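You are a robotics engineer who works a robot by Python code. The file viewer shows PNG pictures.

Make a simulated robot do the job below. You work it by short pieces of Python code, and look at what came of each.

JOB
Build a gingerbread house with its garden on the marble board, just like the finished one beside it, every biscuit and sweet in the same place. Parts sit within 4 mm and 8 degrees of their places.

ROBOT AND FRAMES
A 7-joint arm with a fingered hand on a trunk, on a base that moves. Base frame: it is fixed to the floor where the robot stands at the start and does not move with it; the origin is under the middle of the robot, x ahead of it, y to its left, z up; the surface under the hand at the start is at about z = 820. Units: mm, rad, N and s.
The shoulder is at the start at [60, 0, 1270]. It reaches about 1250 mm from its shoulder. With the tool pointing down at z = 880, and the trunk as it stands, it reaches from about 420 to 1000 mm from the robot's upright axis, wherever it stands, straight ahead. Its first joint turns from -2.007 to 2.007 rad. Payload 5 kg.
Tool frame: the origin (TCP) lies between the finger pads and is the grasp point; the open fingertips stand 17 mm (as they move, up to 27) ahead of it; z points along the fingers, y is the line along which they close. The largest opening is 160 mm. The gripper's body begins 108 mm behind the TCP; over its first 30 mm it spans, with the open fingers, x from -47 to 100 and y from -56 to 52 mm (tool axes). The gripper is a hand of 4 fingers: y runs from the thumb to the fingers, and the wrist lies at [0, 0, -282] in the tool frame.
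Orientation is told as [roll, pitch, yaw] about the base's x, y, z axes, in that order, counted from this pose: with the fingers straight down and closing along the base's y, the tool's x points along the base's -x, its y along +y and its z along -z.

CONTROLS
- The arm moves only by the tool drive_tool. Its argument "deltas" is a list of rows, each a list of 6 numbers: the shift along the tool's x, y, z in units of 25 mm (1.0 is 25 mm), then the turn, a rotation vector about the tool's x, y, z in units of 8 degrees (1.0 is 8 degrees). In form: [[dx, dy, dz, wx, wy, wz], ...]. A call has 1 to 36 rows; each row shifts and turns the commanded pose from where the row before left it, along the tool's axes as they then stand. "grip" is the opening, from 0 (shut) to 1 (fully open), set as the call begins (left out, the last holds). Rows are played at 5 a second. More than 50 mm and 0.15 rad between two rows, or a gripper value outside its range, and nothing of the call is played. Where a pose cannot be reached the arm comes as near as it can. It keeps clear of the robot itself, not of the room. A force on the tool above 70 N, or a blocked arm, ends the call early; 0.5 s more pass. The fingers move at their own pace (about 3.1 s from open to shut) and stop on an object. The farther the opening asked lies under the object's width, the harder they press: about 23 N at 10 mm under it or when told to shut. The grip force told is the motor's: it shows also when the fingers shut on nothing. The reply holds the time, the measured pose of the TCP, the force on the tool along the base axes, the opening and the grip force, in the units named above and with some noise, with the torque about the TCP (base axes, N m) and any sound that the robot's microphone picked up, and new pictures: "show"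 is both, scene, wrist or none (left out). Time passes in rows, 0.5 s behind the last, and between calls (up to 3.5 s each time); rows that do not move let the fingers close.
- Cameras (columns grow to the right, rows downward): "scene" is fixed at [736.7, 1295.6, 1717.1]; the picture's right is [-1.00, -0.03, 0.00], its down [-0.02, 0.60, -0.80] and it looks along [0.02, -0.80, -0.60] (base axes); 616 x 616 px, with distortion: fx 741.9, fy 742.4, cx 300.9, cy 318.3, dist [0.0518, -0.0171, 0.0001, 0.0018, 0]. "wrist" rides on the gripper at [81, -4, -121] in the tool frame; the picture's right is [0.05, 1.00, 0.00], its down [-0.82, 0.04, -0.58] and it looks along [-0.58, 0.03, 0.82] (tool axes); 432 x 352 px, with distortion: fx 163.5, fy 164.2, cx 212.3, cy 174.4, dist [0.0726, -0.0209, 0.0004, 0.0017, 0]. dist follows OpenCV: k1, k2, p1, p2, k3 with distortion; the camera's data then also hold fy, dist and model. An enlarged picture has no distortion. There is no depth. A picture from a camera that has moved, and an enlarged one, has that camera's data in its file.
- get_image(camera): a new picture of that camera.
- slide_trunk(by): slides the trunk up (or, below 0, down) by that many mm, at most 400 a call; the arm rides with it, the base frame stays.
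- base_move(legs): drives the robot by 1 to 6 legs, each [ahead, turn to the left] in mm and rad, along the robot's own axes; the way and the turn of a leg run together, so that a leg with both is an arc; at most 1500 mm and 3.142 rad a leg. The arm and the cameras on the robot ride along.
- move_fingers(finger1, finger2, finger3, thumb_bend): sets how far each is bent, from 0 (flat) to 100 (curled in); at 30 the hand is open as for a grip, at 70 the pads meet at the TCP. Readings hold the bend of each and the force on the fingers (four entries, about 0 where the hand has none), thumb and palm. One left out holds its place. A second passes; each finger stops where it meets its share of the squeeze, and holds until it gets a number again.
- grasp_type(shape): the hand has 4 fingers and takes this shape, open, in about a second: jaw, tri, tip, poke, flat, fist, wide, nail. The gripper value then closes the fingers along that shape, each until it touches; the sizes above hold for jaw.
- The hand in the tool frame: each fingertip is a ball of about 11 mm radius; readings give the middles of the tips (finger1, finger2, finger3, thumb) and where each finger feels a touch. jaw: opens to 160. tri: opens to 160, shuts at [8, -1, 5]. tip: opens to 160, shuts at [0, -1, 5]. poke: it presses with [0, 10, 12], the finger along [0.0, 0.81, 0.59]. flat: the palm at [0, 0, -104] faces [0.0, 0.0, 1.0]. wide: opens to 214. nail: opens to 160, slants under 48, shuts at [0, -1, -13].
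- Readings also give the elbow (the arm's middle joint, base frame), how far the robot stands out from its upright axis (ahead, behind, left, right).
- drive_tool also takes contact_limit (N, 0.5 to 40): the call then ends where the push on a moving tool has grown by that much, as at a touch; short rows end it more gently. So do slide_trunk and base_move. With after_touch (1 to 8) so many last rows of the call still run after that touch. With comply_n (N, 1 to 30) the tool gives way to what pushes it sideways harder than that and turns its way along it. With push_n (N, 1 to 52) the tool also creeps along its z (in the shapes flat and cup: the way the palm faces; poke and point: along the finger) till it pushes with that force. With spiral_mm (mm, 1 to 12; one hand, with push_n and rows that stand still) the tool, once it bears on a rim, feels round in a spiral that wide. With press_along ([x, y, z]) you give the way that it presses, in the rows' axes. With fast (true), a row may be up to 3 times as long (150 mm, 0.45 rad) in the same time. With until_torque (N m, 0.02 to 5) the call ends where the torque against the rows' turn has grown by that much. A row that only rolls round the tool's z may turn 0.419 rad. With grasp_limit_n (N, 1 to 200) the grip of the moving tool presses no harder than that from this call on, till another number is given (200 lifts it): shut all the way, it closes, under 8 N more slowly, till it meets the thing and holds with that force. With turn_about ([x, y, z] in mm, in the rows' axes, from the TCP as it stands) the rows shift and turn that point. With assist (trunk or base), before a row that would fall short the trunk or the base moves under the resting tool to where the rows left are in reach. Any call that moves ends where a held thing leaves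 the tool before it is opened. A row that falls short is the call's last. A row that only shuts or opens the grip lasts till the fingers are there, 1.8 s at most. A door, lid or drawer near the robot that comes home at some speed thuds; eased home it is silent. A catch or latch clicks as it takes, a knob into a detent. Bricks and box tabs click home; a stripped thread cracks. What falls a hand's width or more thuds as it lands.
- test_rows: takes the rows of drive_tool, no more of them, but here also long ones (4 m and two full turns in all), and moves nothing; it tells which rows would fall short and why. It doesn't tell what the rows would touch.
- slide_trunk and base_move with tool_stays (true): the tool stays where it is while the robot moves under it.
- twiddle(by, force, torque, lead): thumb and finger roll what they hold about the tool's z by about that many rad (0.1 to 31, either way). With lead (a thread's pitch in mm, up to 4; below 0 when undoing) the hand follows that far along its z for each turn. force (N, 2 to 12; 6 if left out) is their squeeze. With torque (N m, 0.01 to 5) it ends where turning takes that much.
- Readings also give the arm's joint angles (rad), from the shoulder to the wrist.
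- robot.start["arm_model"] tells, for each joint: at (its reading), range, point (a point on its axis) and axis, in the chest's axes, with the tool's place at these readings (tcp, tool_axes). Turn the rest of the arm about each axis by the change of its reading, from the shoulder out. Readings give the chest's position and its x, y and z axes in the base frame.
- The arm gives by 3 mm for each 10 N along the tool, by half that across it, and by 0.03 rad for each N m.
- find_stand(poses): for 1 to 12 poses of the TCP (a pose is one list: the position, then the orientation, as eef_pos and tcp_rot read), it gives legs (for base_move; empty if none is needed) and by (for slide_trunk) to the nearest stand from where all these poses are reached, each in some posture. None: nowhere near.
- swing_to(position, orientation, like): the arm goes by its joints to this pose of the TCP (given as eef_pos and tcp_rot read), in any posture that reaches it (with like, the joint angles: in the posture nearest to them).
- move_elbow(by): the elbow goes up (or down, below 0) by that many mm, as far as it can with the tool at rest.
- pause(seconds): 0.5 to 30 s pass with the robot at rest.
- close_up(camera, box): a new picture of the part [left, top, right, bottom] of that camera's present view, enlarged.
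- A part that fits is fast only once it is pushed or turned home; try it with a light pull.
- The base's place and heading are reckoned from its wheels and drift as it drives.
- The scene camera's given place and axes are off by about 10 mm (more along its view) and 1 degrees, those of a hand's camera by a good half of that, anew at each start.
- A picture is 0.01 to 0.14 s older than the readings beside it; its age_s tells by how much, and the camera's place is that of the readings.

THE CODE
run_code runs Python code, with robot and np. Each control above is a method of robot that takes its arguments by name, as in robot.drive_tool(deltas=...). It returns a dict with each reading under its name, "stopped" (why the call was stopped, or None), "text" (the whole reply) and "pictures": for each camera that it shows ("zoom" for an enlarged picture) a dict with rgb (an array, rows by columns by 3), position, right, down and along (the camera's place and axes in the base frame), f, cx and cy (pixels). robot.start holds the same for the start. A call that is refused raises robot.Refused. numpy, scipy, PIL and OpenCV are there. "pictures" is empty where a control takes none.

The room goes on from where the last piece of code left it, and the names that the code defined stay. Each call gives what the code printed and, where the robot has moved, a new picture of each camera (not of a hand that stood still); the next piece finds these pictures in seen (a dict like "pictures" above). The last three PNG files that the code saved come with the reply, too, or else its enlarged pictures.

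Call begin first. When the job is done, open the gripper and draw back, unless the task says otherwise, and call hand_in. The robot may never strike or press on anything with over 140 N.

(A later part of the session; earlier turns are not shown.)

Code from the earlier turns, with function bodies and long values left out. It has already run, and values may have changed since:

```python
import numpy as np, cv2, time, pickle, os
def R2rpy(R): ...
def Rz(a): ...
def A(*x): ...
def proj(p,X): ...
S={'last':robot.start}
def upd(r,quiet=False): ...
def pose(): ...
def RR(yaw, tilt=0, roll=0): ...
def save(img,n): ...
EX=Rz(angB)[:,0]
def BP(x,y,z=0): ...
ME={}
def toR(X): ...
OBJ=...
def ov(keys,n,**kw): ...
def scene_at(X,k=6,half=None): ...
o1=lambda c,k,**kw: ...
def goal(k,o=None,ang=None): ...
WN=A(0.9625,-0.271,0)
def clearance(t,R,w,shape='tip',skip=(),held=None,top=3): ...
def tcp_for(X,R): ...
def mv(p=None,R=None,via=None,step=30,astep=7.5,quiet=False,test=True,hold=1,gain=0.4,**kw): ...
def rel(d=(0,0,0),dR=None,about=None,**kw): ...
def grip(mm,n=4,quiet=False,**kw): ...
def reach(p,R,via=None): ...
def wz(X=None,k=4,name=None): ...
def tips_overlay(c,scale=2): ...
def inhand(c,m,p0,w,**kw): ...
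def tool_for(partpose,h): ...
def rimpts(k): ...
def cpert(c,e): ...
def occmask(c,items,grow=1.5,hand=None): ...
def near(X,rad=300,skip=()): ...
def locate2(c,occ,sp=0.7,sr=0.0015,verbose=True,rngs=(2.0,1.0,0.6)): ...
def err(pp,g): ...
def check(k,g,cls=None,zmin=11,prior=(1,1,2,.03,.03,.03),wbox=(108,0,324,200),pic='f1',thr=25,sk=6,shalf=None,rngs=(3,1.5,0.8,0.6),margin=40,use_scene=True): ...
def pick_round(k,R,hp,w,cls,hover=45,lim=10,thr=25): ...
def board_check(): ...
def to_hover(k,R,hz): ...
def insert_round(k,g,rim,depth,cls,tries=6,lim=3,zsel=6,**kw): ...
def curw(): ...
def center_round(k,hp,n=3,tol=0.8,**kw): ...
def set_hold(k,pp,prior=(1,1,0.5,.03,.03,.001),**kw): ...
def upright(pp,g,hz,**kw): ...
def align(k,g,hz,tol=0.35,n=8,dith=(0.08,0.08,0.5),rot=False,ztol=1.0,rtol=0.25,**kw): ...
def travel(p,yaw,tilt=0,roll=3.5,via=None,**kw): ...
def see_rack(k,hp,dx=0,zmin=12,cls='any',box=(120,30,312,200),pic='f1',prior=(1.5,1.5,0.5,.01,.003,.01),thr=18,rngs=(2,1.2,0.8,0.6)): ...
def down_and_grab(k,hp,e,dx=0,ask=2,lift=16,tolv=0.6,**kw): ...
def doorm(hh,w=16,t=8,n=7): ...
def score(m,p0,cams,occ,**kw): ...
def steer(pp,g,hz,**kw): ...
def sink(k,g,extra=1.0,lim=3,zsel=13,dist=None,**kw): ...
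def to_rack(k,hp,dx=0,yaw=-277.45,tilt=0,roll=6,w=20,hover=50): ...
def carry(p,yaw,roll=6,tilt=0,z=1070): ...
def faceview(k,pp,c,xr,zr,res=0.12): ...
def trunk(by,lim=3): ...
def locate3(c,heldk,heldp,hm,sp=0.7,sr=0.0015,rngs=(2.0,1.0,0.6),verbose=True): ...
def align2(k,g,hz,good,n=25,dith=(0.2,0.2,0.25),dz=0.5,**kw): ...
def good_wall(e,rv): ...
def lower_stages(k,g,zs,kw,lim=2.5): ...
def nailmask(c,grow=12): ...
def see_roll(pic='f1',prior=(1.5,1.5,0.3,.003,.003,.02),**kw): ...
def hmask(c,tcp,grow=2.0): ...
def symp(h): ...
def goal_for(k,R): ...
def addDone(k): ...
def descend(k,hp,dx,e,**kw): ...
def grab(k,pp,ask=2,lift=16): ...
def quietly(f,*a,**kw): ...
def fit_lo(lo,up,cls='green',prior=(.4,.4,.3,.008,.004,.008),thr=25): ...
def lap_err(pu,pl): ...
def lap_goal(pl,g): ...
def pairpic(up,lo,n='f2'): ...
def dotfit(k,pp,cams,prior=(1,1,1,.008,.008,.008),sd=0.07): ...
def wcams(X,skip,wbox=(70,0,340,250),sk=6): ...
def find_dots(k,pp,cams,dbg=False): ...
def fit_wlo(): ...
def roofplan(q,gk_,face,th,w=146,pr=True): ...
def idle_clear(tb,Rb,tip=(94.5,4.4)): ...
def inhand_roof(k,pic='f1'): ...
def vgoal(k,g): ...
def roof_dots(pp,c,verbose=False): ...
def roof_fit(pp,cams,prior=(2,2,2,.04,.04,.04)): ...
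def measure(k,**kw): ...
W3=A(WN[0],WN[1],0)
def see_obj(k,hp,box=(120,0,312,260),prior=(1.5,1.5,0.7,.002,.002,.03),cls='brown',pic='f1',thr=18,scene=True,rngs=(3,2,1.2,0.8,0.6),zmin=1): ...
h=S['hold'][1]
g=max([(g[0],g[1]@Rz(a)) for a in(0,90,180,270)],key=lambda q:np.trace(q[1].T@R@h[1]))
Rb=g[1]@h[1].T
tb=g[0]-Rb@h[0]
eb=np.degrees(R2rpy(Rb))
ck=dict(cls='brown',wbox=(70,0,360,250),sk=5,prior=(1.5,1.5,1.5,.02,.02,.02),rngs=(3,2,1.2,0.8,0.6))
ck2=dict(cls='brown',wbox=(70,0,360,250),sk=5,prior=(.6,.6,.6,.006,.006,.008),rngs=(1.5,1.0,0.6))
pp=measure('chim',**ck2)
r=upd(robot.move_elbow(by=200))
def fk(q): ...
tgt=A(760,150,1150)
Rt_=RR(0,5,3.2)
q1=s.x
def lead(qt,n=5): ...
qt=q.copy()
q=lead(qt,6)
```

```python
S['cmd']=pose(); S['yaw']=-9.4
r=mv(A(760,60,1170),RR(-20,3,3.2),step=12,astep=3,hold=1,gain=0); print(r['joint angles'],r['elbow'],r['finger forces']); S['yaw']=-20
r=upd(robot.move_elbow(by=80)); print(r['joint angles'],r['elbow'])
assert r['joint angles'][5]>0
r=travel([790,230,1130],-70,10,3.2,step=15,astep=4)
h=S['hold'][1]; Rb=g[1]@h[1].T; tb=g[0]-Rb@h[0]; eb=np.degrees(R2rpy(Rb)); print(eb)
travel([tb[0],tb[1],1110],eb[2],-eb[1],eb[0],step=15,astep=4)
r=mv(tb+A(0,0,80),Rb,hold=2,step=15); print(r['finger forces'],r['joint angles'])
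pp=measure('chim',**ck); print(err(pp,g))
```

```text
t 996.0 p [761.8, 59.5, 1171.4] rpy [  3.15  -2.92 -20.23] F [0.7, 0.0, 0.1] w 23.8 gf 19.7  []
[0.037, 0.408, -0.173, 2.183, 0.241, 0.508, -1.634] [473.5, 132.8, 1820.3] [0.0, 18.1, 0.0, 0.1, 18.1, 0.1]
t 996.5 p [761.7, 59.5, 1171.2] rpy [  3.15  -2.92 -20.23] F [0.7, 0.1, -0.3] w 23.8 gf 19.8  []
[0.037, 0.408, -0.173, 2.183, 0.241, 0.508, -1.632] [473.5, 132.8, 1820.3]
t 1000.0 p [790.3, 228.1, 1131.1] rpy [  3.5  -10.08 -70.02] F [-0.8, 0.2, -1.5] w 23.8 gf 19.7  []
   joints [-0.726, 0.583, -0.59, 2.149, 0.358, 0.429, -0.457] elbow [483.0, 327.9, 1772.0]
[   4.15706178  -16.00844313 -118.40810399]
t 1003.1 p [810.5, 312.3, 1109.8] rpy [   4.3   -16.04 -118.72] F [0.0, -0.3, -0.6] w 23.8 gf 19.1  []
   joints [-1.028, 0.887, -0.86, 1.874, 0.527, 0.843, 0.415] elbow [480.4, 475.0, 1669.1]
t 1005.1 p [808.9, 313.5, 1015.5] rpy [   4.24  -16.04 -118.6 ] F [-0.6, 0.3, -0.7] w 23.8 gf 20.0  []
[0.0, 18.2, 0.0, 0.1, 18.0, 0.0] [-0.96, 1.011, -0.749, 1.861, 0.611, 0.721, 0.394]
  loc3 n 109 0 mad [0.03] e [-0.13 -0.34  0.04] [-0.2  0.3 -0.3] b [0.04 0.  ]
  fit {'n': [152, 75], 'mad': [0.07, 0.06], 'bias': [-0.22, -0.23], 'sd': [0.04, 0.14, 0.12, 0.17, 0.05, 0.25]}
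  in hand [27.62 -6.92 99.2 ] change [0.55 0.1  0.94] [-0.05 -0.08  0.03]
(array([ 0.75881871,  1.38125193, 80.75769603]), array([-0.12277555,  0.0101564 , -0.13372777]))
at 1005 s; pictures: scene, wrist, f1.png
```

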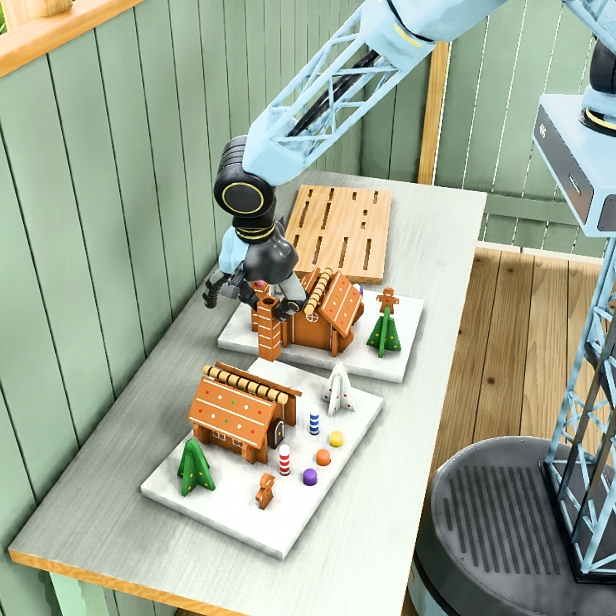

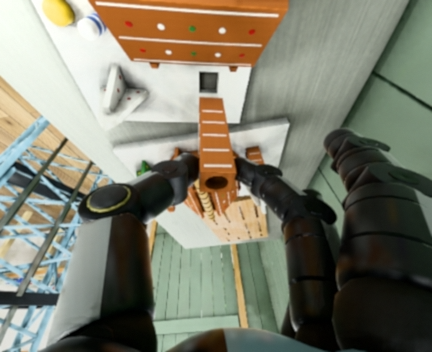

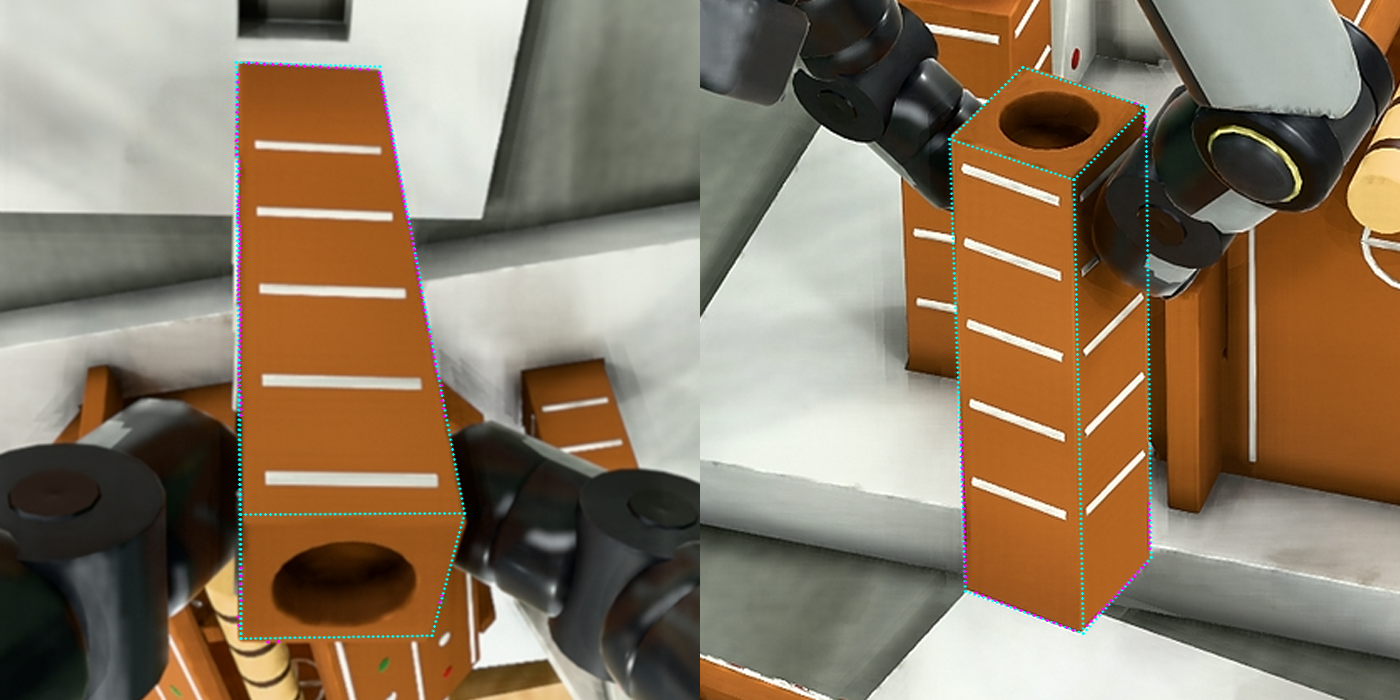

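```python
pd,n,mx=roof_fit(OBJ['rL'][1],S['cams'][:1],prior=(.5,.5,.5,.005,.005,.005)); print('rL',err(pd,goal('rL')),n,mx)
steer(pp,g,45,step=8,contact_limit=3)
pp=measure('chim',**ck2); print(err(pp,g))
pd,n,mx=roof_fit(OBJ['rL'][1],S['cams'][:1],prior=(.5,.5,.5,.005,.005,.005)); print('rL',err(pd,goal('rL')),n,mx)
c=S['cams'][0]; im=c['rgb'].copy()
for sx,sy in((1,1),(1,-1),(-1,1),(-1,-1)):
    u=proj(c,BP(-112+14.6*sx,-20+14.6*sy,0)); cv2.circle(im,(int(u[0]),int(u[1])),2,(255,0,255),-1)
save(im,'f2')
```

```text
rL (array([-0.39855131,  0.12960503, -1.93392073]), array([-0.0057239 , -0.15895193,  0.13082512])) 10 0.07
t 1006.9 p [812.2, 311.5, 978.2] rpy [   4.24  -16.04 -118.6 ] F [-0.2, 0.3, -0.8] w 23.8 gf 19.3  []
  loc3 n 68 0 mad [0.02] e [-0.91 -0.55 -0.15] [0.2 0.8 0.7] b [-0.05  0.  ]
  fit {'n': [154, 130], 'mad': [0.07, 0.05], 'bias': [-0.18, -0.21], 'sd': [0.02, 0.09, 0.1, 0.11, 0.04, 0.23]}
  in hand [27.79 -7.02 98.61] change [ 0.17 -0.1  -0.6 ] [ 0.03  0.38 -0.33]
(array([ 0.10136788, -1.00229021, 44.4159571 ]), array([-0.05989468, -0.23812919,  0.18144222]))
rL (array([-0.30247565,  0.29964348, -1.65891246]), array([-0.04070079, -0.04594023,  0.11660625])) 9 0.05
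at 1007 s; pictures: scene, wrist, f1.png, f2.png
```

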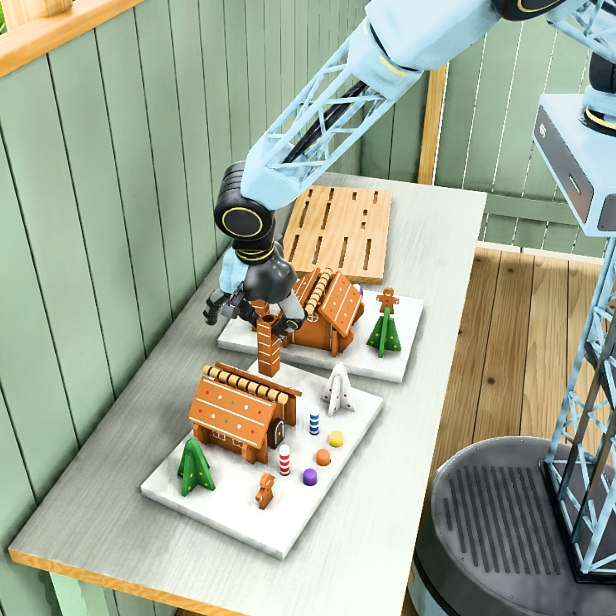

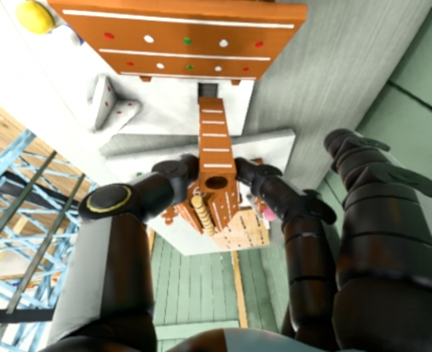

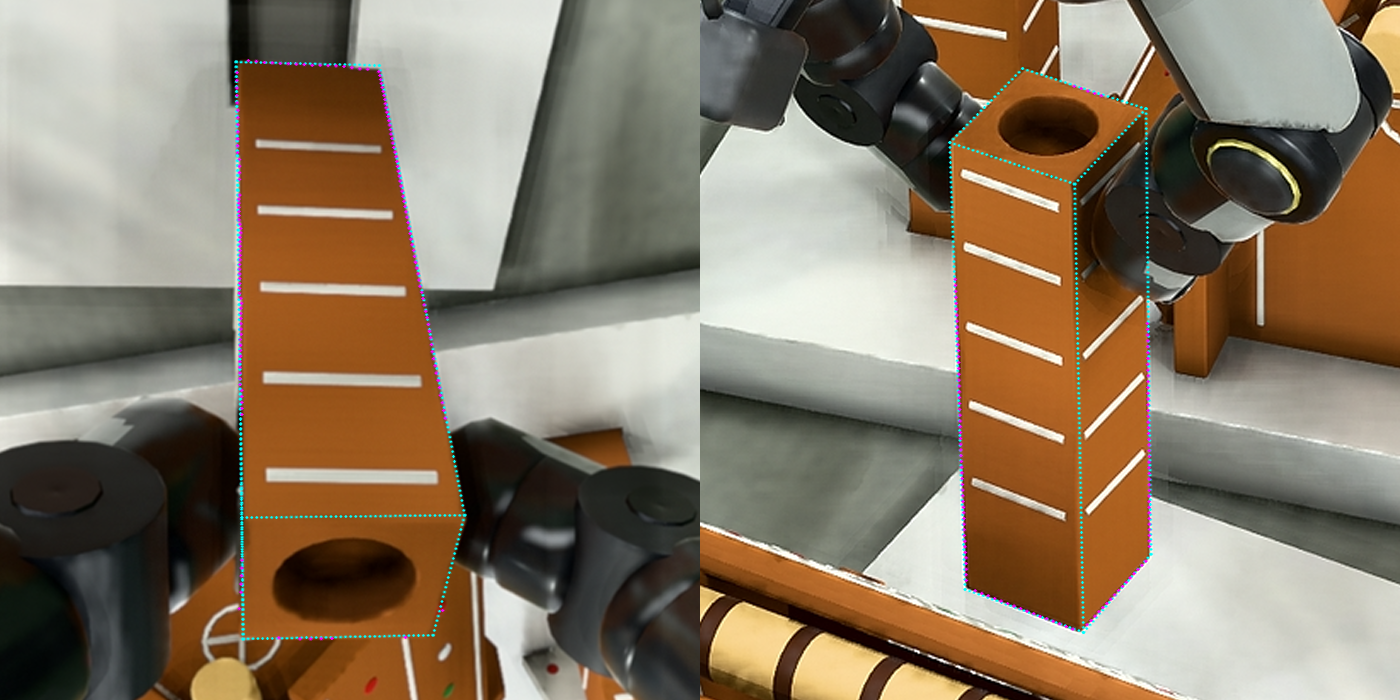

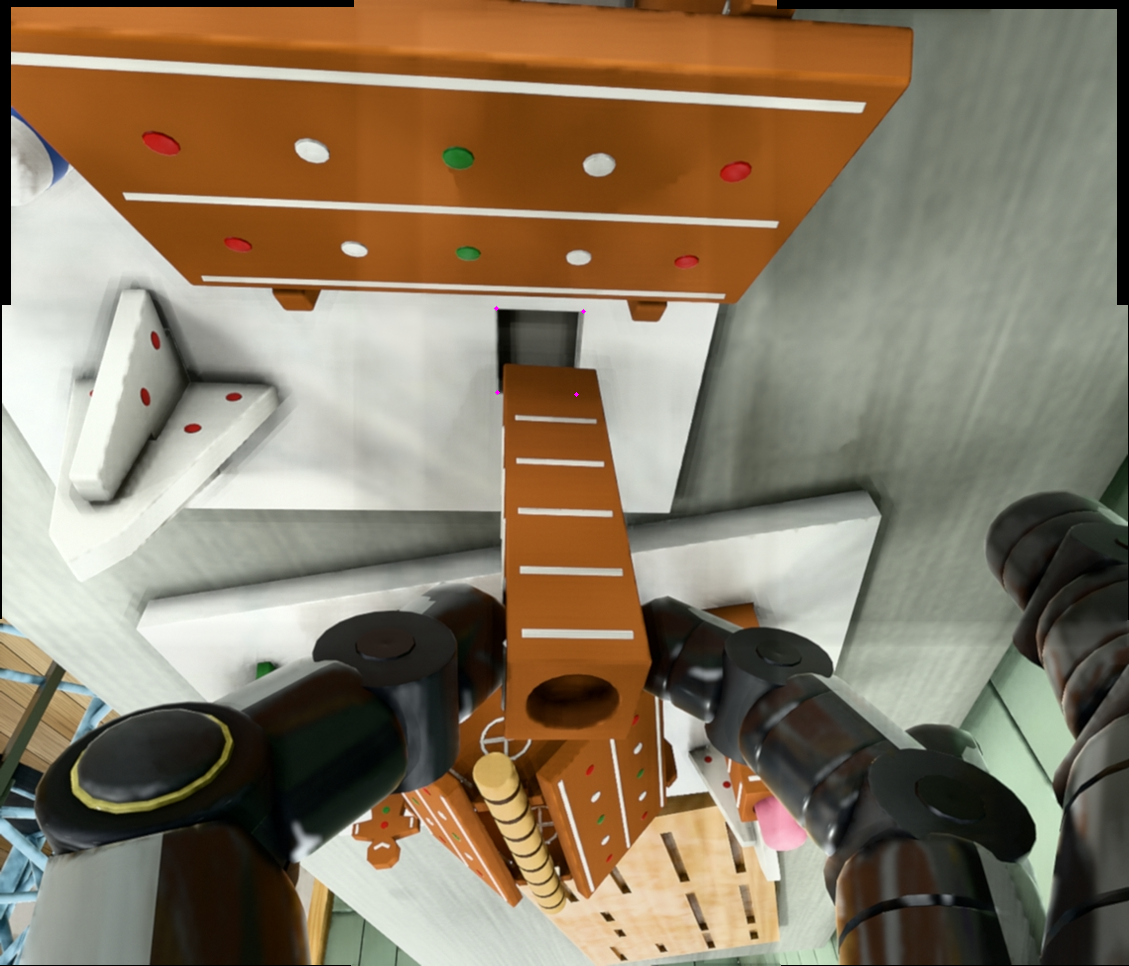

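```python
rLref=pd; OBJ['rL'][1]=pd; hC=S['hold'][1]
def chim_info():
    t,Rt=S['tcpv']; pw=(t+Rt@hC[0],Rt@hC[1])
    pq,n,mx=roof_fit(rLref,S['cams'][:1],prior=(.7,.7,.7,.0015,.0015,.0015))
    dR=rLref[1]@pq[1].T; pc=(rLref[0]+dR@(pw[0]-pq[0]),dR@pw[1])
    print('   by board',err(pw,g)[0].round(2),'by roof dots',err(pc,g)[0].round(2),err(pc,g)[1].round(2),n,mx); return pc
ck3=dict(cls='brown',wbox=(70,0,360,250),sk=5,prior=(.4,.4,.25,.002,.002,.005),rngs=(1.5,1.0,0.6),upd_hold=False)
steer(pp,g,20,step=6,contact_limit=3)
pp=quietly(measure,'chim',**ck3); print(err(pp,g)); chim_info()
steer(pp,g,12,step=3,contact_limit=3)
pp,ok=align2('chim',g,11.5,lambda e,rv: abs(e[0])<0.3 and abs(e[1])<0.3 and abs(rv[2])<0.4 and np.abs(rv[:2]).max()<0.6,n=14,dith=(0.08,0.08,0.1),dz=0.3,**ck3); chim_info()
```

```text
t 1008.3 p [809.6, 312.0, 954.5] rpy [   3.72  -16.16 -118.32] F [-0.2, -0.7, 0.0] w 23.8 gf 19.6  []
(array([-0.10899856,  0.51943828, 20.07903307]), array([0.42828475, 0.0181729 , 0.35365727]))
   by board [ 0.29  0.59 20.49] by roof dots [-0.33  0.48 19.9 ] [0.44 0.04 0.19] 8 0.07
t 1009.3 p [808.6, 312.5, 947.2] rpy [   4.3   -16.1  -118.95] F [0.1, -0.3, -1.0] w 23.8 gf 19.7  []
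chim err [0.29, -0.2, 11.92] rot [-0.08, -0.17, -0.18] [0.08, 0.05] [143, 88] OK
  loc3 n 27 0 mad [0.03] e [ 0.38  0.64 -0.66] [ 0.6 -0.6  0.4] b [-0.08  0.  ]
  fit {'n': [143, 88], 'mad': [0.08, 0.05], 'bias': [-0.06, -0.22], 'sd': [0.02, 0.08, 0.18, 0.1, 0.04, 0.2]}
  in hand [27.46 -6.89 98.75] change [-0.33  0.13  0.14] [-0.16 -0.02 -0.08]
   by board [ 0.65 -0.07 11.96] by roof dots [ 0.57  0.05 11.81] [-0.03 -0.24 -0.27] 10 0.09
at 1009 s; pictures: scene, wrist, f1.png
```

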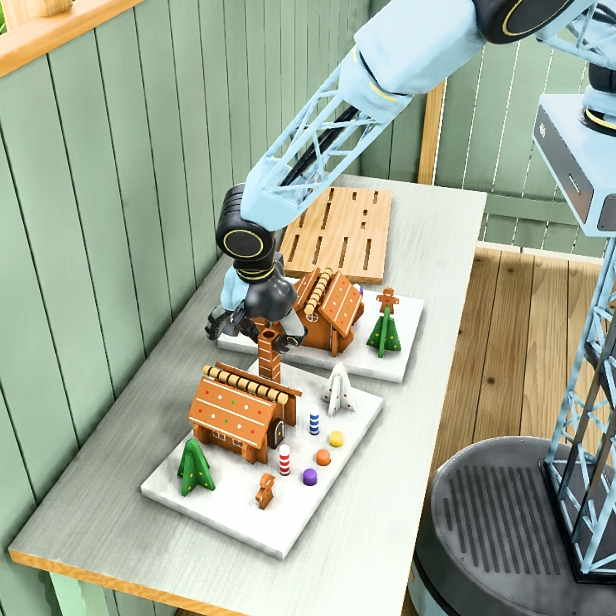

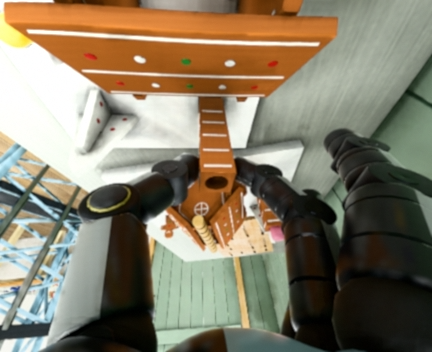

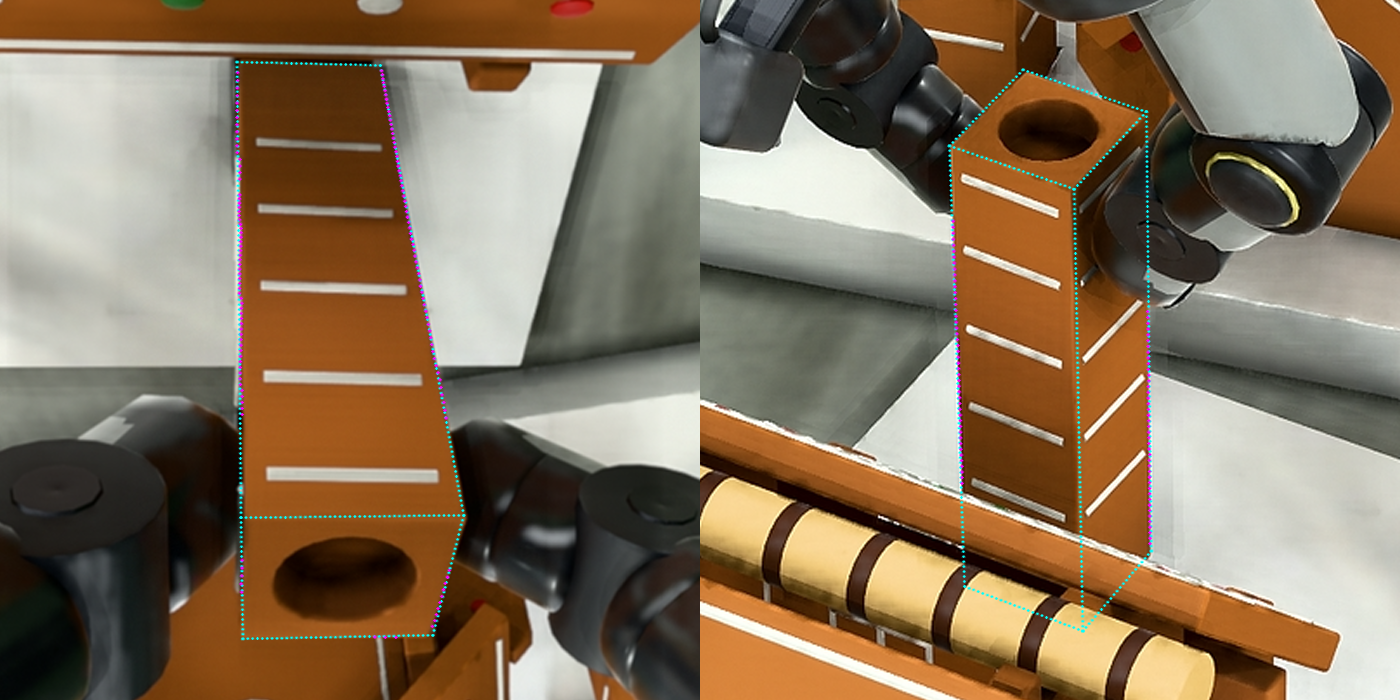

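```python
gC=(g[0]-0.15*A(EX[0],EX[1],0),g[1])
pp,ok=align2('chim',gC,11,lambda e,rv: abs(e[0])<0.25 and abs(e[1])<0.3 and abs(rv[2])<0.45 and np.abs(rv[:2]).max()<0.6,n=14,dith=(0.08,0.08,0.1),dz=0.3,**ck3); chim_info()
if ok:
    pp,e,r=lower_stages('chim',g,[4.5],ck3,lim=2); chim_info(); print(r['force'],r['finger forces'])
    if not r['stopped']:
        pp,e,r=lower_stages('chim',g,[-0.5],ck3,lim=2); chim_info(); print(r['force'],r['finger forces'])
```

```text
chim err [0.44, -0.2, 11.88] rot [-0.08, -0.17, -0.2] [0.08, 0.05] [143, 88] 
chim err [-0.38, 0.22, 10.94] rot [-0.15, -0.09, 0.17] [0.09, 0.04] [142, 88] 
chim err [0.32, 0.29, 11.17] rot [-0.14, -0.11, 0.23] [0.08, 0.03] [141, 88] 
chim err [-0.02, 1.16, 11.01] rot [0.26, 0.16, -0.23] [0.08, 0.04] [142, 88] 
chim err [-0.39, -0.23, 11.02] rot [0.29, 0.12, -0.24] [0.09, 0.05] [142, 88] 
chim err [0.03, 0.78, 11.1] rot [0.32, 0.12, -0.29] [0.09, 0.03] [143, 89] 
chim err [0.5, -0.06, 10.37] rot [-0.19, -0.07, 0.28] [0.08, 0.03] [142, 87] 
chim err [0.67, -1.22, 9.94] rot [-0.4, -0.26, 0.3] [0.08, 0.04] [137, 88] 
chim err [0.75, -1.5, 11.03] rot [-0.8, -0.34, -0.08] [0.09, 0.06] [143, 90] 
chim err [0.76, -1.56, 10.95] rot [-0.81, -0.34, -0.03] [0.08, 0.06] [144, 91] 
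chim err [-0.87, -0.43, 10.66] rot [-0.37, -0.12, -0.24] [0.08, 0.05] [161, 89] 
chim err [-0.87, -0.43, 10.29] rot [-0.34, -0.15, -0.28] [0.08, 0.05] [155, 89] 
chim err [-0.51, -0.44, 11.13] rot [-0.34, -0.15, -0.22] [0.09, 0.04] [155, 89] 
chim err [-0.55, -0.46, 10.96] rot [-0.34, -0.12, -0.17] [0.08, 0.04] [148, 88] 
  loc3 n 27 0 mad [0.03] e [-1.94 -0.56  0.72] [-1.1  2.  -0.3] b [0.16 0.  ]
  fit {'n': [148, 88], 'mad': [0.08, 0.04], 'bias': [-0.23, -0.3], 'sd': [0.02, 0.12, 0.19, 0.08, 0.04, 0.2]}
  in hand [28.01 -5.99 98.78] change [0.21 1.03 0.18] [-0.65  0.19  0.6 ]
   by board [-0.86  0.57 11.13] by roof dots [-0.88  0.7  11.2 ] [0.4  0.04 0.2 ] 8 0.05
at 1017 s; pictures: scene, wrist, f1.png
```

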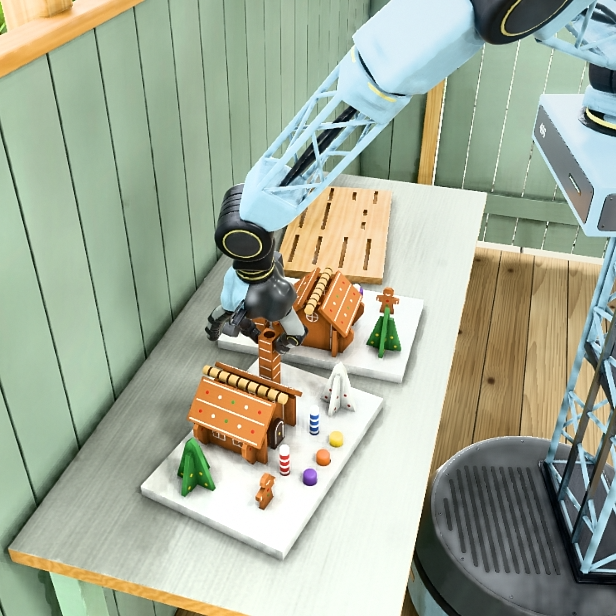

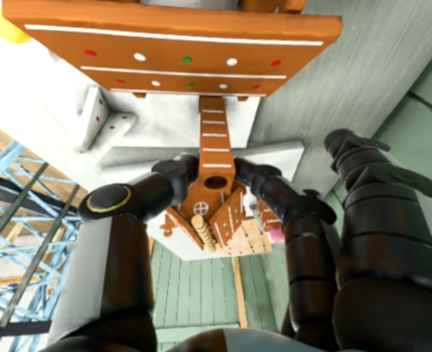

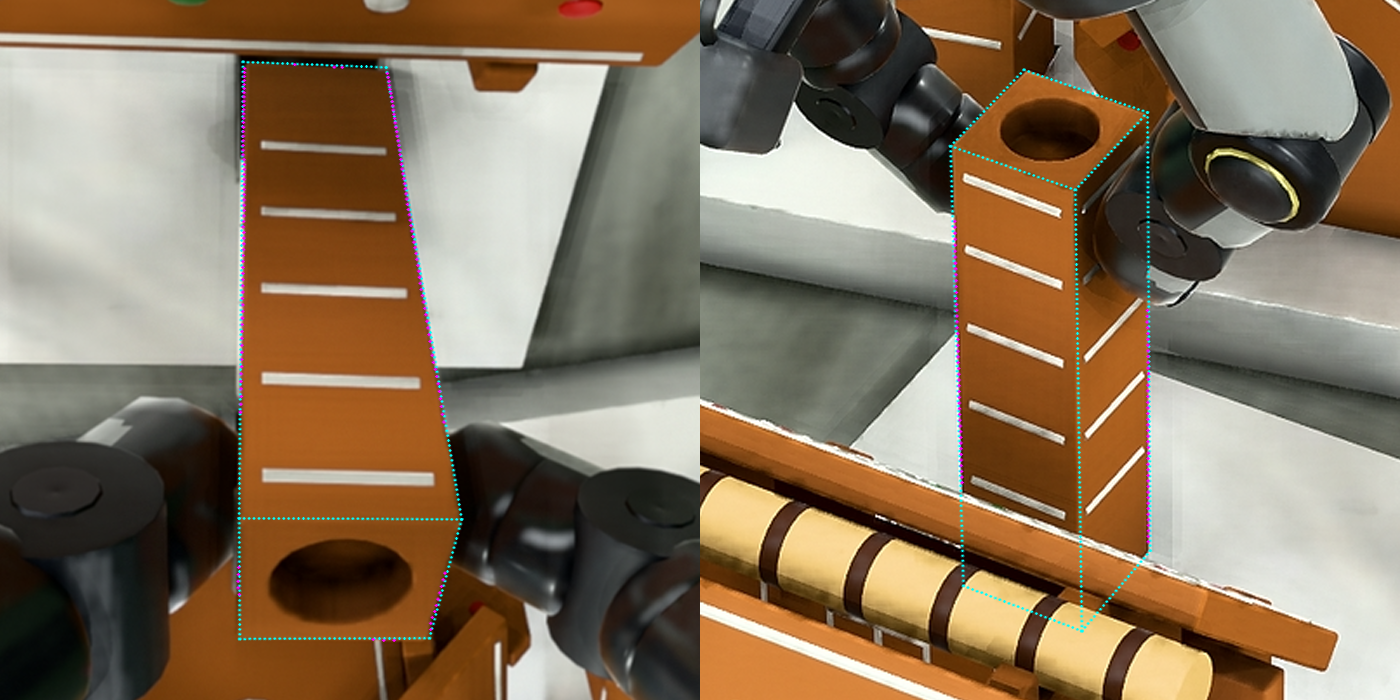

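```python
ck3=dict(cls='brown',wbox=(70,0,360,250),sk=5,prior=(.4,.5,.15,.004,.002,.006),rngs=(1.5,1.0,0.6),upd_hold=True)
pp=quietly(measure,'chim',**ck3); hC=S['hold'][1]; print(hC[0],S['last']['finger forces'],S['last']['fingertips'])
pp,ok=align2('chim',gC,11,lambda e,rv: abs(e[0])<0.33 and abs(e[1])+0.25*abs(rv[2])<0.45 and np.abs(rv[:2]).max()<0.7,n=20,dith=(0.08,0.08,0.1),dz=0.3,**ck3); chim_info()
if ok:
    pp,e,r=lower_stages('chim',g,[4.5],ck3,lim=2); chim_info(); print(r['force'],r['finger forces'])
    if not r['stopped']:
        pp,e,r=lower_stages('chim',g,[-0.5],ck3,lim=2); chim_info(); print(r['force'],r['finger forces'])
```

```text
[27.98797323 -6.03018415 98.68528132] [0.1, 17.8, 0.0, 0.0, 17.7, 0.0] [[29.1, 93.5, 4.0], [-0.1, 19.7, 5.9], [-29.8, 94.7, 4.6], [0.8, -25.4, 3.5]]
chim err [-0.54, -0.56, 11.11] rot [-0.48, -0.11, -0.53] [0.08, 0.03] [148, 90] 
chim err [-0.34, -0.63, 10.36] rot [-0.09, 0.18, -0.03] [0.07, 0.05] [143, 88] 
chim err [-0.25, 0.27, 11.13] rot [-0.17, 0.19, 0.15] [0.06, 0.04] [145, 90] OK
  loc3 n 27 0 mad [0.03] e [-0.35 -0.02  0.04] [-0.5 -0.5 -1.1] b [0.03 0.  ]
  fit {'n': [145, 90], 'mad': [0.06, 0.04], 'bias': [-0.26, -0.26], 'sd': [0.02, 0.11, 0.13, 0.12, 0.05, 0.19]}
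  in hand [28.12 -5.82 98.48] change [ 0.17  0.07 -0.12] [-0.08 -0.08 -0.11]
   by board [-0.59  0.47 10.97] by roof dots [-0.26  0.63 11.24] [0.01 0.2  0.08] 8 0.07
t 1019.5 p [809.5, 312.9, 938.6] rpy [   3.38  -16.56 -117.74] F [-0.5, -0.1, 0.2] w 23.0 gf 19.4  []
   chest 1379.2 -> 1372.4 [-0.913, 1.124, -0.681, 1.806, 0.668, 0.668, 0.37]
   -> chim [0.56 0.68 5.64] [-0.15  0.31 -0.04] [0.05, 0.04] [132, 85] hold [27.74 -5.78 98.56]
   by board [0.76 0.92 5.44] by roof dots [0.19 0.8  4.78] [0.01 0.21 0.06] 8 0.07
[-0.5, -0.1, 0.2] [0.1, 17.5, 0.0, 0.0, 17.4, 0.0]
t 1020.9 p [808.9, 313.5, 933.3] rpy [   3.38  -16.56 -117.74] F [0.0, 1.0, 0.4] w 23.0 gf 19.0 STOP:the force on the tool changed by as much as was asked; the commanded pose is now the measured one []
   chest 1372.4 -> 1367.8 [-0.908, 1.124, -0.677, 1.805, 0.663, 0.667, 0.374]
   -> chim [ 0.89  0.33 -0.57] [-0.2   0.34  0.19] [0.04, 0.04] [119, 81] hold [27.84 -5.78 98.46]
   by board [ 0.96  0.57 -0.85] by roof dots [ 0.42  0.32 -1.33] [-0.02  0.2   0.08] 8 0.07
[0.0, 1.0, 0.4] [0.0, 17.5, 0.1, 0.1, 17.4, 0.1]
at 1021 s; pictures: scene, wrist, f1.png
```

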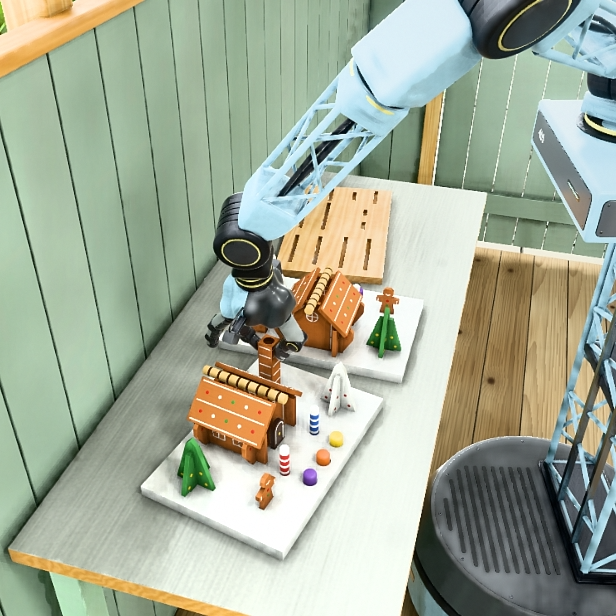

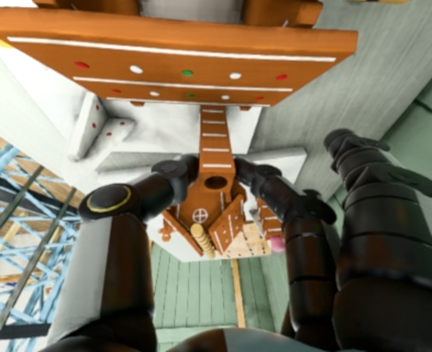

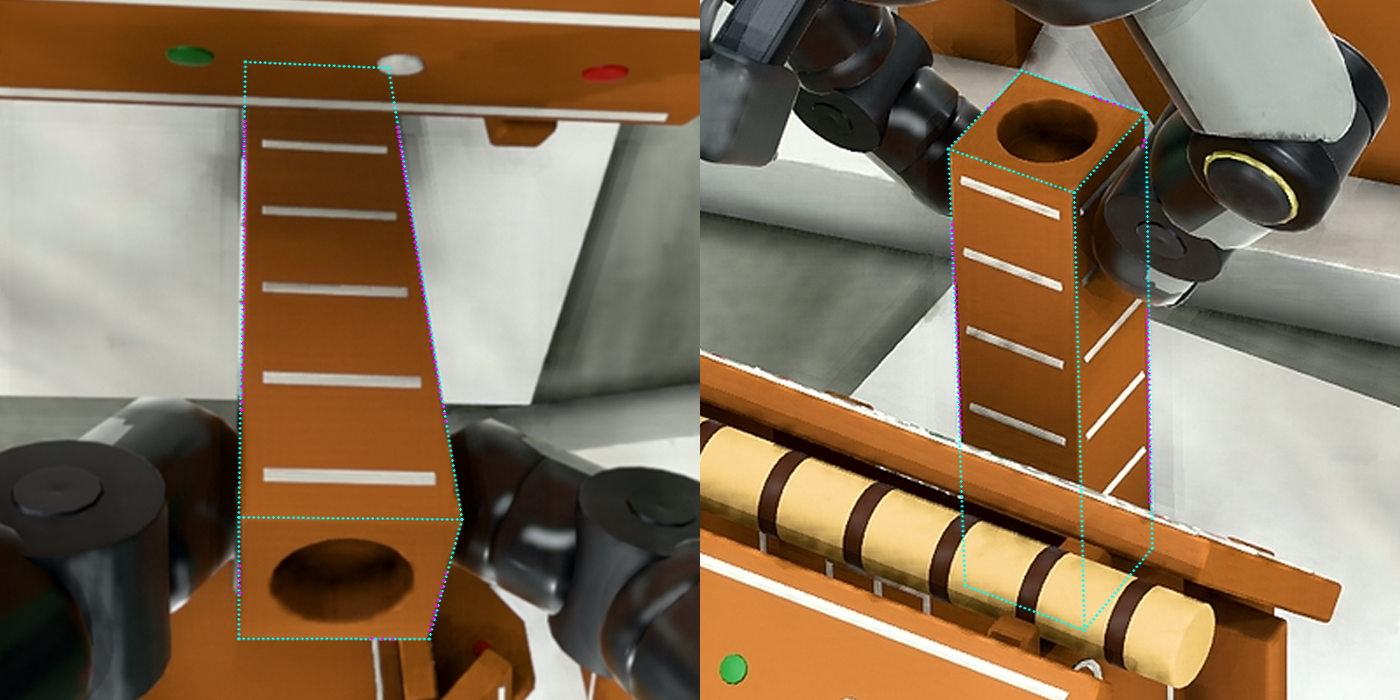

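```python
r=grip(42,n=5); print(r['finger forces']); S['hold']=None
r=trunk(60,lim=3); addDone('chim')
pp=check('chim',(OBJ['chim'][1][0],g[1]),cls='brown',zmin=25,wbox=(70,0,360,250),prior=(.7,.7,.7,.01,.01,.01),sk=5); print(err(pp,g))
V=ME['pink'].V; print(np.unique(np.c_[np.hypot(V[:,0],V[:,1]),V[:,2]].round(1),axis=0).tolist())
p=OBJ['pink'][1]
for yaw in(-10,0,8):
  for tilt in(8,12,15):
    R=RR(yaw,tilt,3); t=tcp_for(p[0]+A(0,0,18.5),R); print(yaw,tilt,clearance(t,R,30,skip=['pink'],top=4))
R=RR(-117.35,12,3); t=tcp_for(goal('pink')[0]+A(0,0,18.5),R); print(clearance(t,R,16,skip=['pink'],top=4))
```

```text
t 1023.1 p [809.0, 313.7, 933.1] rpy [   3.38  -16.56 -117.74] F [0.8, 1.0, -0.4] w 43.0 gf 0.0  []
[0.0, 0.0, 0.0, 0.0, 0.1, 0.0]
t 1027.4 p [810.4, 313.1, 992.4] rpy [   3.38  -16.56 -117.74] F [-0.3, -0.3, -0.7] w 43.0 gf 0.0  []
   chest 1367.8 -> 1425.5 [-0.909, 1.122, -0.679, 1.805, 0.663, 0.668, 0.374]
  loc wrist n 34 mad 0.02 e [-0.54  0.11  0.41] [-0.4  0.6 -0.7] b 0.20
  fit {'n': [164, 139], 'mad': [0.07, 0.04], 'bias': [-0.33, -0.34], 'sd': [0.02, 0.12, 0.11, 0.13, 0.04, 0.18]}
chim off goal [-0.18 -0.28 -0.46] deg [ 0.13 -0.22  0.24]
(array([ 0.7041737 ,  0.0546292 , -1.03628285]), array([ 0.13225986, -0.22063413,  0.23664023]))
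[[4.5, 24.0], [5.9, 23.8], [7.1, 23.1], [8.1, 22.1], [8.8, 20.9], [9.0, 0.0], [9.0, 19.5]]
-10 8 [(0.6, 'table', 1), (6.2, 'wall', 3), (29.4, 'rack', 6), (115.9, 'mboard', 2)]
-10 12 [(0.7, 'table', 1), (12.6, 'wall', 6), (28.7, 'rack', 6), (115.4, 'mboard', 2)]
-10 15 [(0.8, 'table', 1), (13.2, 'wall', 6), (28.0, 'rack', 6), (115.0, 'mboard', 2)]
0 8 [(-0.9, 'wall', 3), (0.6, 'table', 1), (13.0, 'rack', 6), (122.1, 'mboard', 2)]
0 12 [(0.7, 'table', 1), (7.9, 'wall', 3), (11.8, 'rack', 6), (122.0, 'mboard', 2)]
0 15 [(0.8, 'table', 1), (11.0, 'rack', 6), (14.5, 'wall', 3), (122.0, 'mboard', 2)]
8 8 [(-6.0, 'wall', 3), (0.6, 'table', 1), (1.8, 'rack', 6), (120.1, 'mboard', 2)]
8 12 [(-0.1, 'rack', 6), (0.7, 'table', 1), (2.3, 'wall', 3), (120.5, 'mboard', 2)]
8 15 [(-1.4, 'rack', 6), (0.8, 'table', 1), (8.5, 'wall', 3), (120.9, 'mboard', 2)]
[(1.5, 'chim', 1), (54.7, 'rL', 6), (62.7, 'gB', 0), (62.9, 'wL', 6)]
at 1027 s; pictures: scene, wrist, f1.png
```

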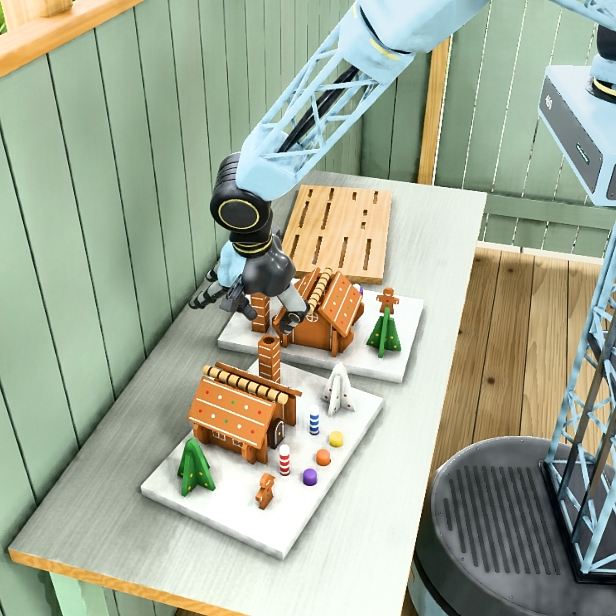

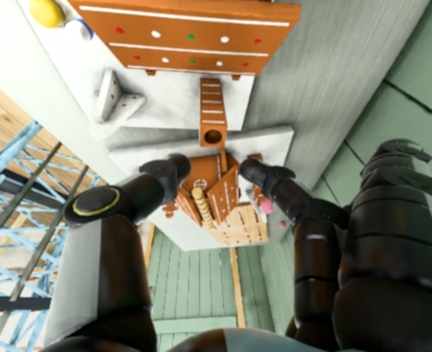

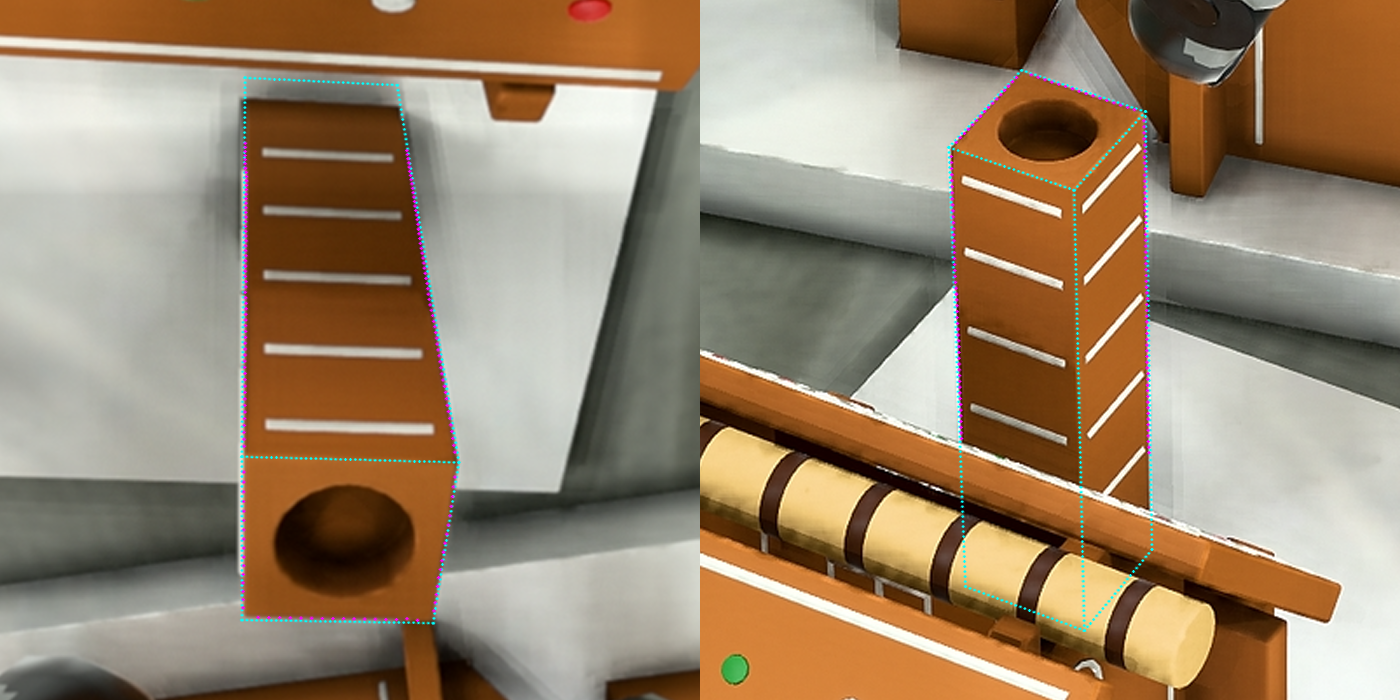

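```python
mv(S['cmd'][0]+A(0,0,160),quiet=True); trunk(-100,lim=None)
HPK=18.8; p=OBJ['pink'][1]; Rk=RR(-8,14,2.5); t=tcp_for(p[0]+A(0,0,HPK),Rk); print(clearance(t,Rk,30,skip=['pink'],top=4))
mv([S['cmd'][0][0],S['cmd'][0][1],1070],quiet=True,grip=30/160)
travel([830,50,1070],-60,5,2.5)
travel(t-40*W3+A(0,0,200),-8,14,2.5)
r=mv(t+A(0,0,50),Rk,via=[(t+A(0,0,120),Rk)],hold=2,step=15); print(r['joint angles'])
pk=dict(box=(150,60,280,220),prior=(1.5,1.5,0.5,.001,.001,.001),cls='pink',zmin=-1)
pp,e=see_obj('pink',HPK,**pk)
save(scene_at(t+A(0,0,30),k=4)['rgb'],'f2')
```

```text
t 1030.9 p [810.4, 315.0, 1053.3] rpy [   3.44  -16.56 -117.8 ] F [-0.2, 0.1, -0.2] w 43.0 gf 0.1  []
   chest 1428.0 -> 1327.9 [-1.016, 0.904, -0.848, 1.859, 0.529, 0.855, 0.405]
[(1.3, 'table', 1), (16.0, 'wall', 6), (25.3, 'rack', 6), (115.6, 'mboard', 2)]
t 1034.5 p [832.4, 48.9, 1070.6] rpy [  2.35  -4.87 -60.16] F [0.9, -0.4, -0.6] w 28.8 gf 0.1  []
   joints [-0.171, 0.604, -0.379, 2.032, 0.374, 0.482, -0.998] elbow [550.5, 182.8, 1714.7]
t 1037.5 p [819.1, -300.5, 1045.2] rpy [  2.46 -13.98  -7.79] F [-0.7, 0.2, 0.8] w 28.8 gf 0.1  []
   joints [0.826, 0.761, 0.155, 1.744, 0.147, 0.469, -2.299] elbow [495.7, -124.2, 1659.8]
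t 1040.1 p [860.2, -312.1, 895.0] rpy [  2.46 -14.04  -7.85] F [1.0, -0.3, 0.0] w 28.8 gf 0.1  []
[0.789, 1.044, 0.147, 1.573, 0.136, 0.353, -2.3]
  fit {'n': [66], 'mad': [0.01], 'bias': [0.04], 'sd': [0.32, 0.03, 0.46, 0.06, 0.06, 0.06]}
pink seen [ 858.75 -312.81  821.35] [ 0.   -0.01 -0.  ] pinch off [6.300e-01 3.000e-02 5.024e+01] in part axes [6.400e-01 3.000e-02 5.024e+01] tool [  2.38 -14.03  -7.88]
at 1040 s; pictures: scene, wrist, f1.png, f2.png
```

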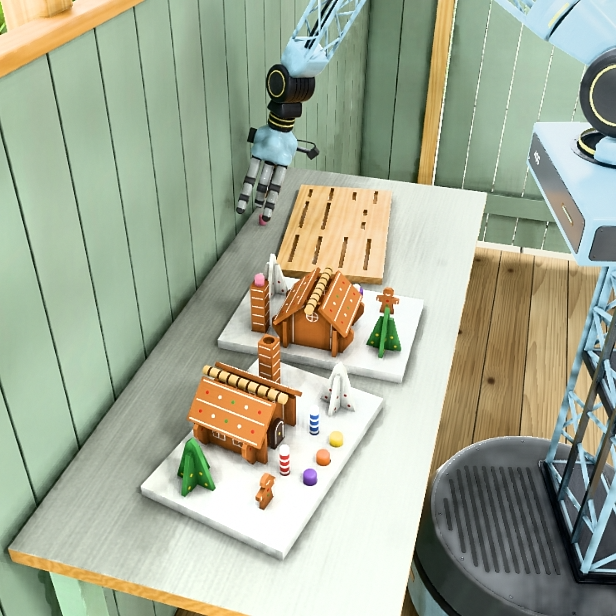

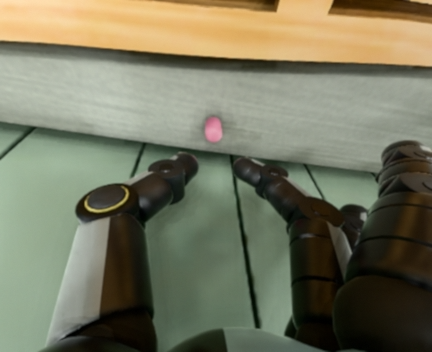

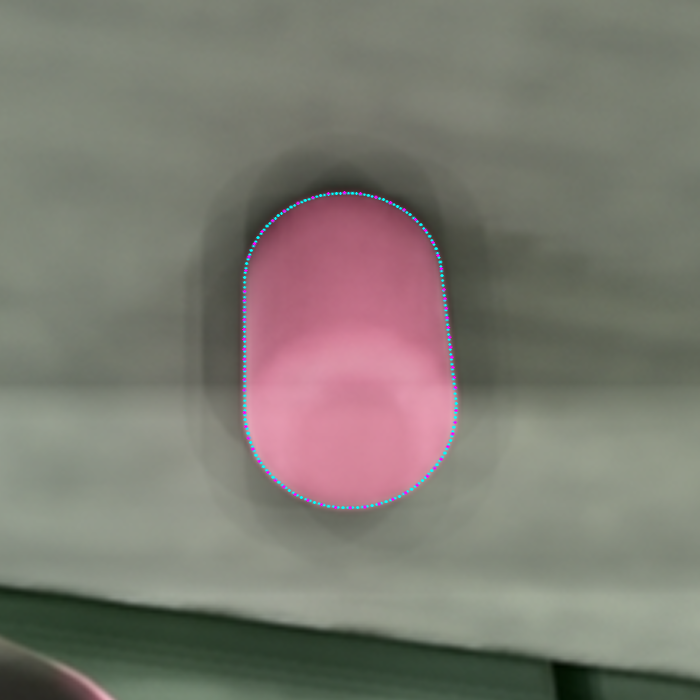

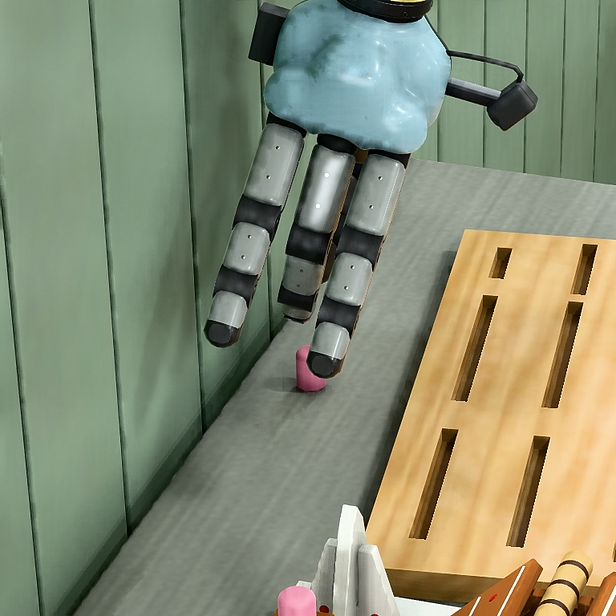

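```python
r=rel([-e[0],-e[1],-(e[2]-24)],step=8,contact_limit=3); assert not r['stopped']
pp,e=see_obj('pink',HPK,pic=None,**pk)
r=rel([-e[0]*.8,-e[1]*.8,-(e[2]-5)],step=4,contact_limit=2); assert not r['stopped']
pp,e=see_obj('pink',HPK,pic=None,**pk)
r=rel([-e[0]*.7,-e[1]*.7,-e[2]+0.3],step=2,contact_limit=2)
for i in range(7):
    pp,e=see_obj('pink',HPK,**pk); eu=e@Rz(-8)
    if (abs(eu[0])<0.5 and abs(eu[1])<0.8 and -0.8<eu[2]<0.5) or i==6: break
    r=rel(-e*0.7,quiet=True,step=2,contact_limit=2)
print(S['last']['fingertips'],S['last']['finger forces'],S['last']['force'])
```

```text
t 1041.5 p [858.1, -312.8, 868.8] rpy [  2.46 -14.04  -7.85] F [-1.0, -0.3, -0.1] w 28.8 gf 0.1  []
  fit {'n': [66], 'mad': [0.02], 'bias': [0.04], 'sd': [0.38, 0.03, 0.45, 0.06, 0.06, 0.06]}
pink seen [ 858.61 -312.01  821.41] [-0.01 -0.01 -0.  ] pinch off [-0.16 -0.08 22.74] in part axes [-0.15 -0.08 22.74] tool [  2.39 -14.    -7.84]
t 1043.0 p [856.8, -312.1, 851.7] rpy [  2.41 -14.04  -7.91] F [0.0, 0.5, 0.0] w 28.8 gf 0.1  []
  fit {'n': [68], 'mad': [0.04], 'bias': [-0.04], 'sd': [0.43, 0.04, 0.44, 0.06, 0.06, 0.06]}
pink seen [ 858.14 -312.08  821.43] [ 0.   -0.01 -0.  ] pinch off [-0.84 -0.16  5.27] in part axes [-0.84 -0.16  5.27] tool [  2.37 -14.03  -7.8 ]
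t 1044.0 p [856.6, -312.4, 844.5] rpy [  2.41 -14.04  -7.91] F [0.7, -0.5, -0.7] w 28.8 gf 0.0  []
  fit {'n': [68], 'mad': [0.04], 'bias': [-0.03], 'sd': [0.44, 0.04, 0.43, 0.06, 0.06, 0.06]}
pink seen [ 859.49 -312.78  821.62] [-0.   -0.01 -0.  ] pinch off [-0.63  0.6  -0.75] in part axes [-0.63  0.6  -0.75] tool [  2.35 -14.07  -7.79]
  fit {'n': [68], 'mad': [0.06], 'bias': [0.04], 'sd': [0.44, 0.04, 0.43, 0.06, 0.06, 0.06]}
pink seen [ 859.34 -312.91  821.74] [-0. -0. -0.] pinch off [-0.07  0.49  0.95] in part axes [-0.07  0.49  0.95] tool [  2.4  -14.08  -7.92]
  fit {'n': [68], 'mad': [0.04], 'bias': [0.02], 'sd': [0.44, 0.04, 0.43, 0.06, 0.06, 0.06]}
pink seen [ 859.14 -312.68  821.64] [-0.   -0.01 -0.  ] pinch off [ 0.25 -0.69  0.37] in part axes [ 0.25 -0.69  0.37] tool [  2.38 -13.98  -7.94]
[[29.9, 124.8, -15.5], [0.4, 25.7, 6.2], [-30.3, 124.7, -15.5], [-0.8, -27.4, 5.0]] [0.0, 0.0, 0.0, 0.0, 0.0, 0.0] [0.1, 0.0, 0.4]
at 1045 s; pictures: scene, wrist, f1.png
```

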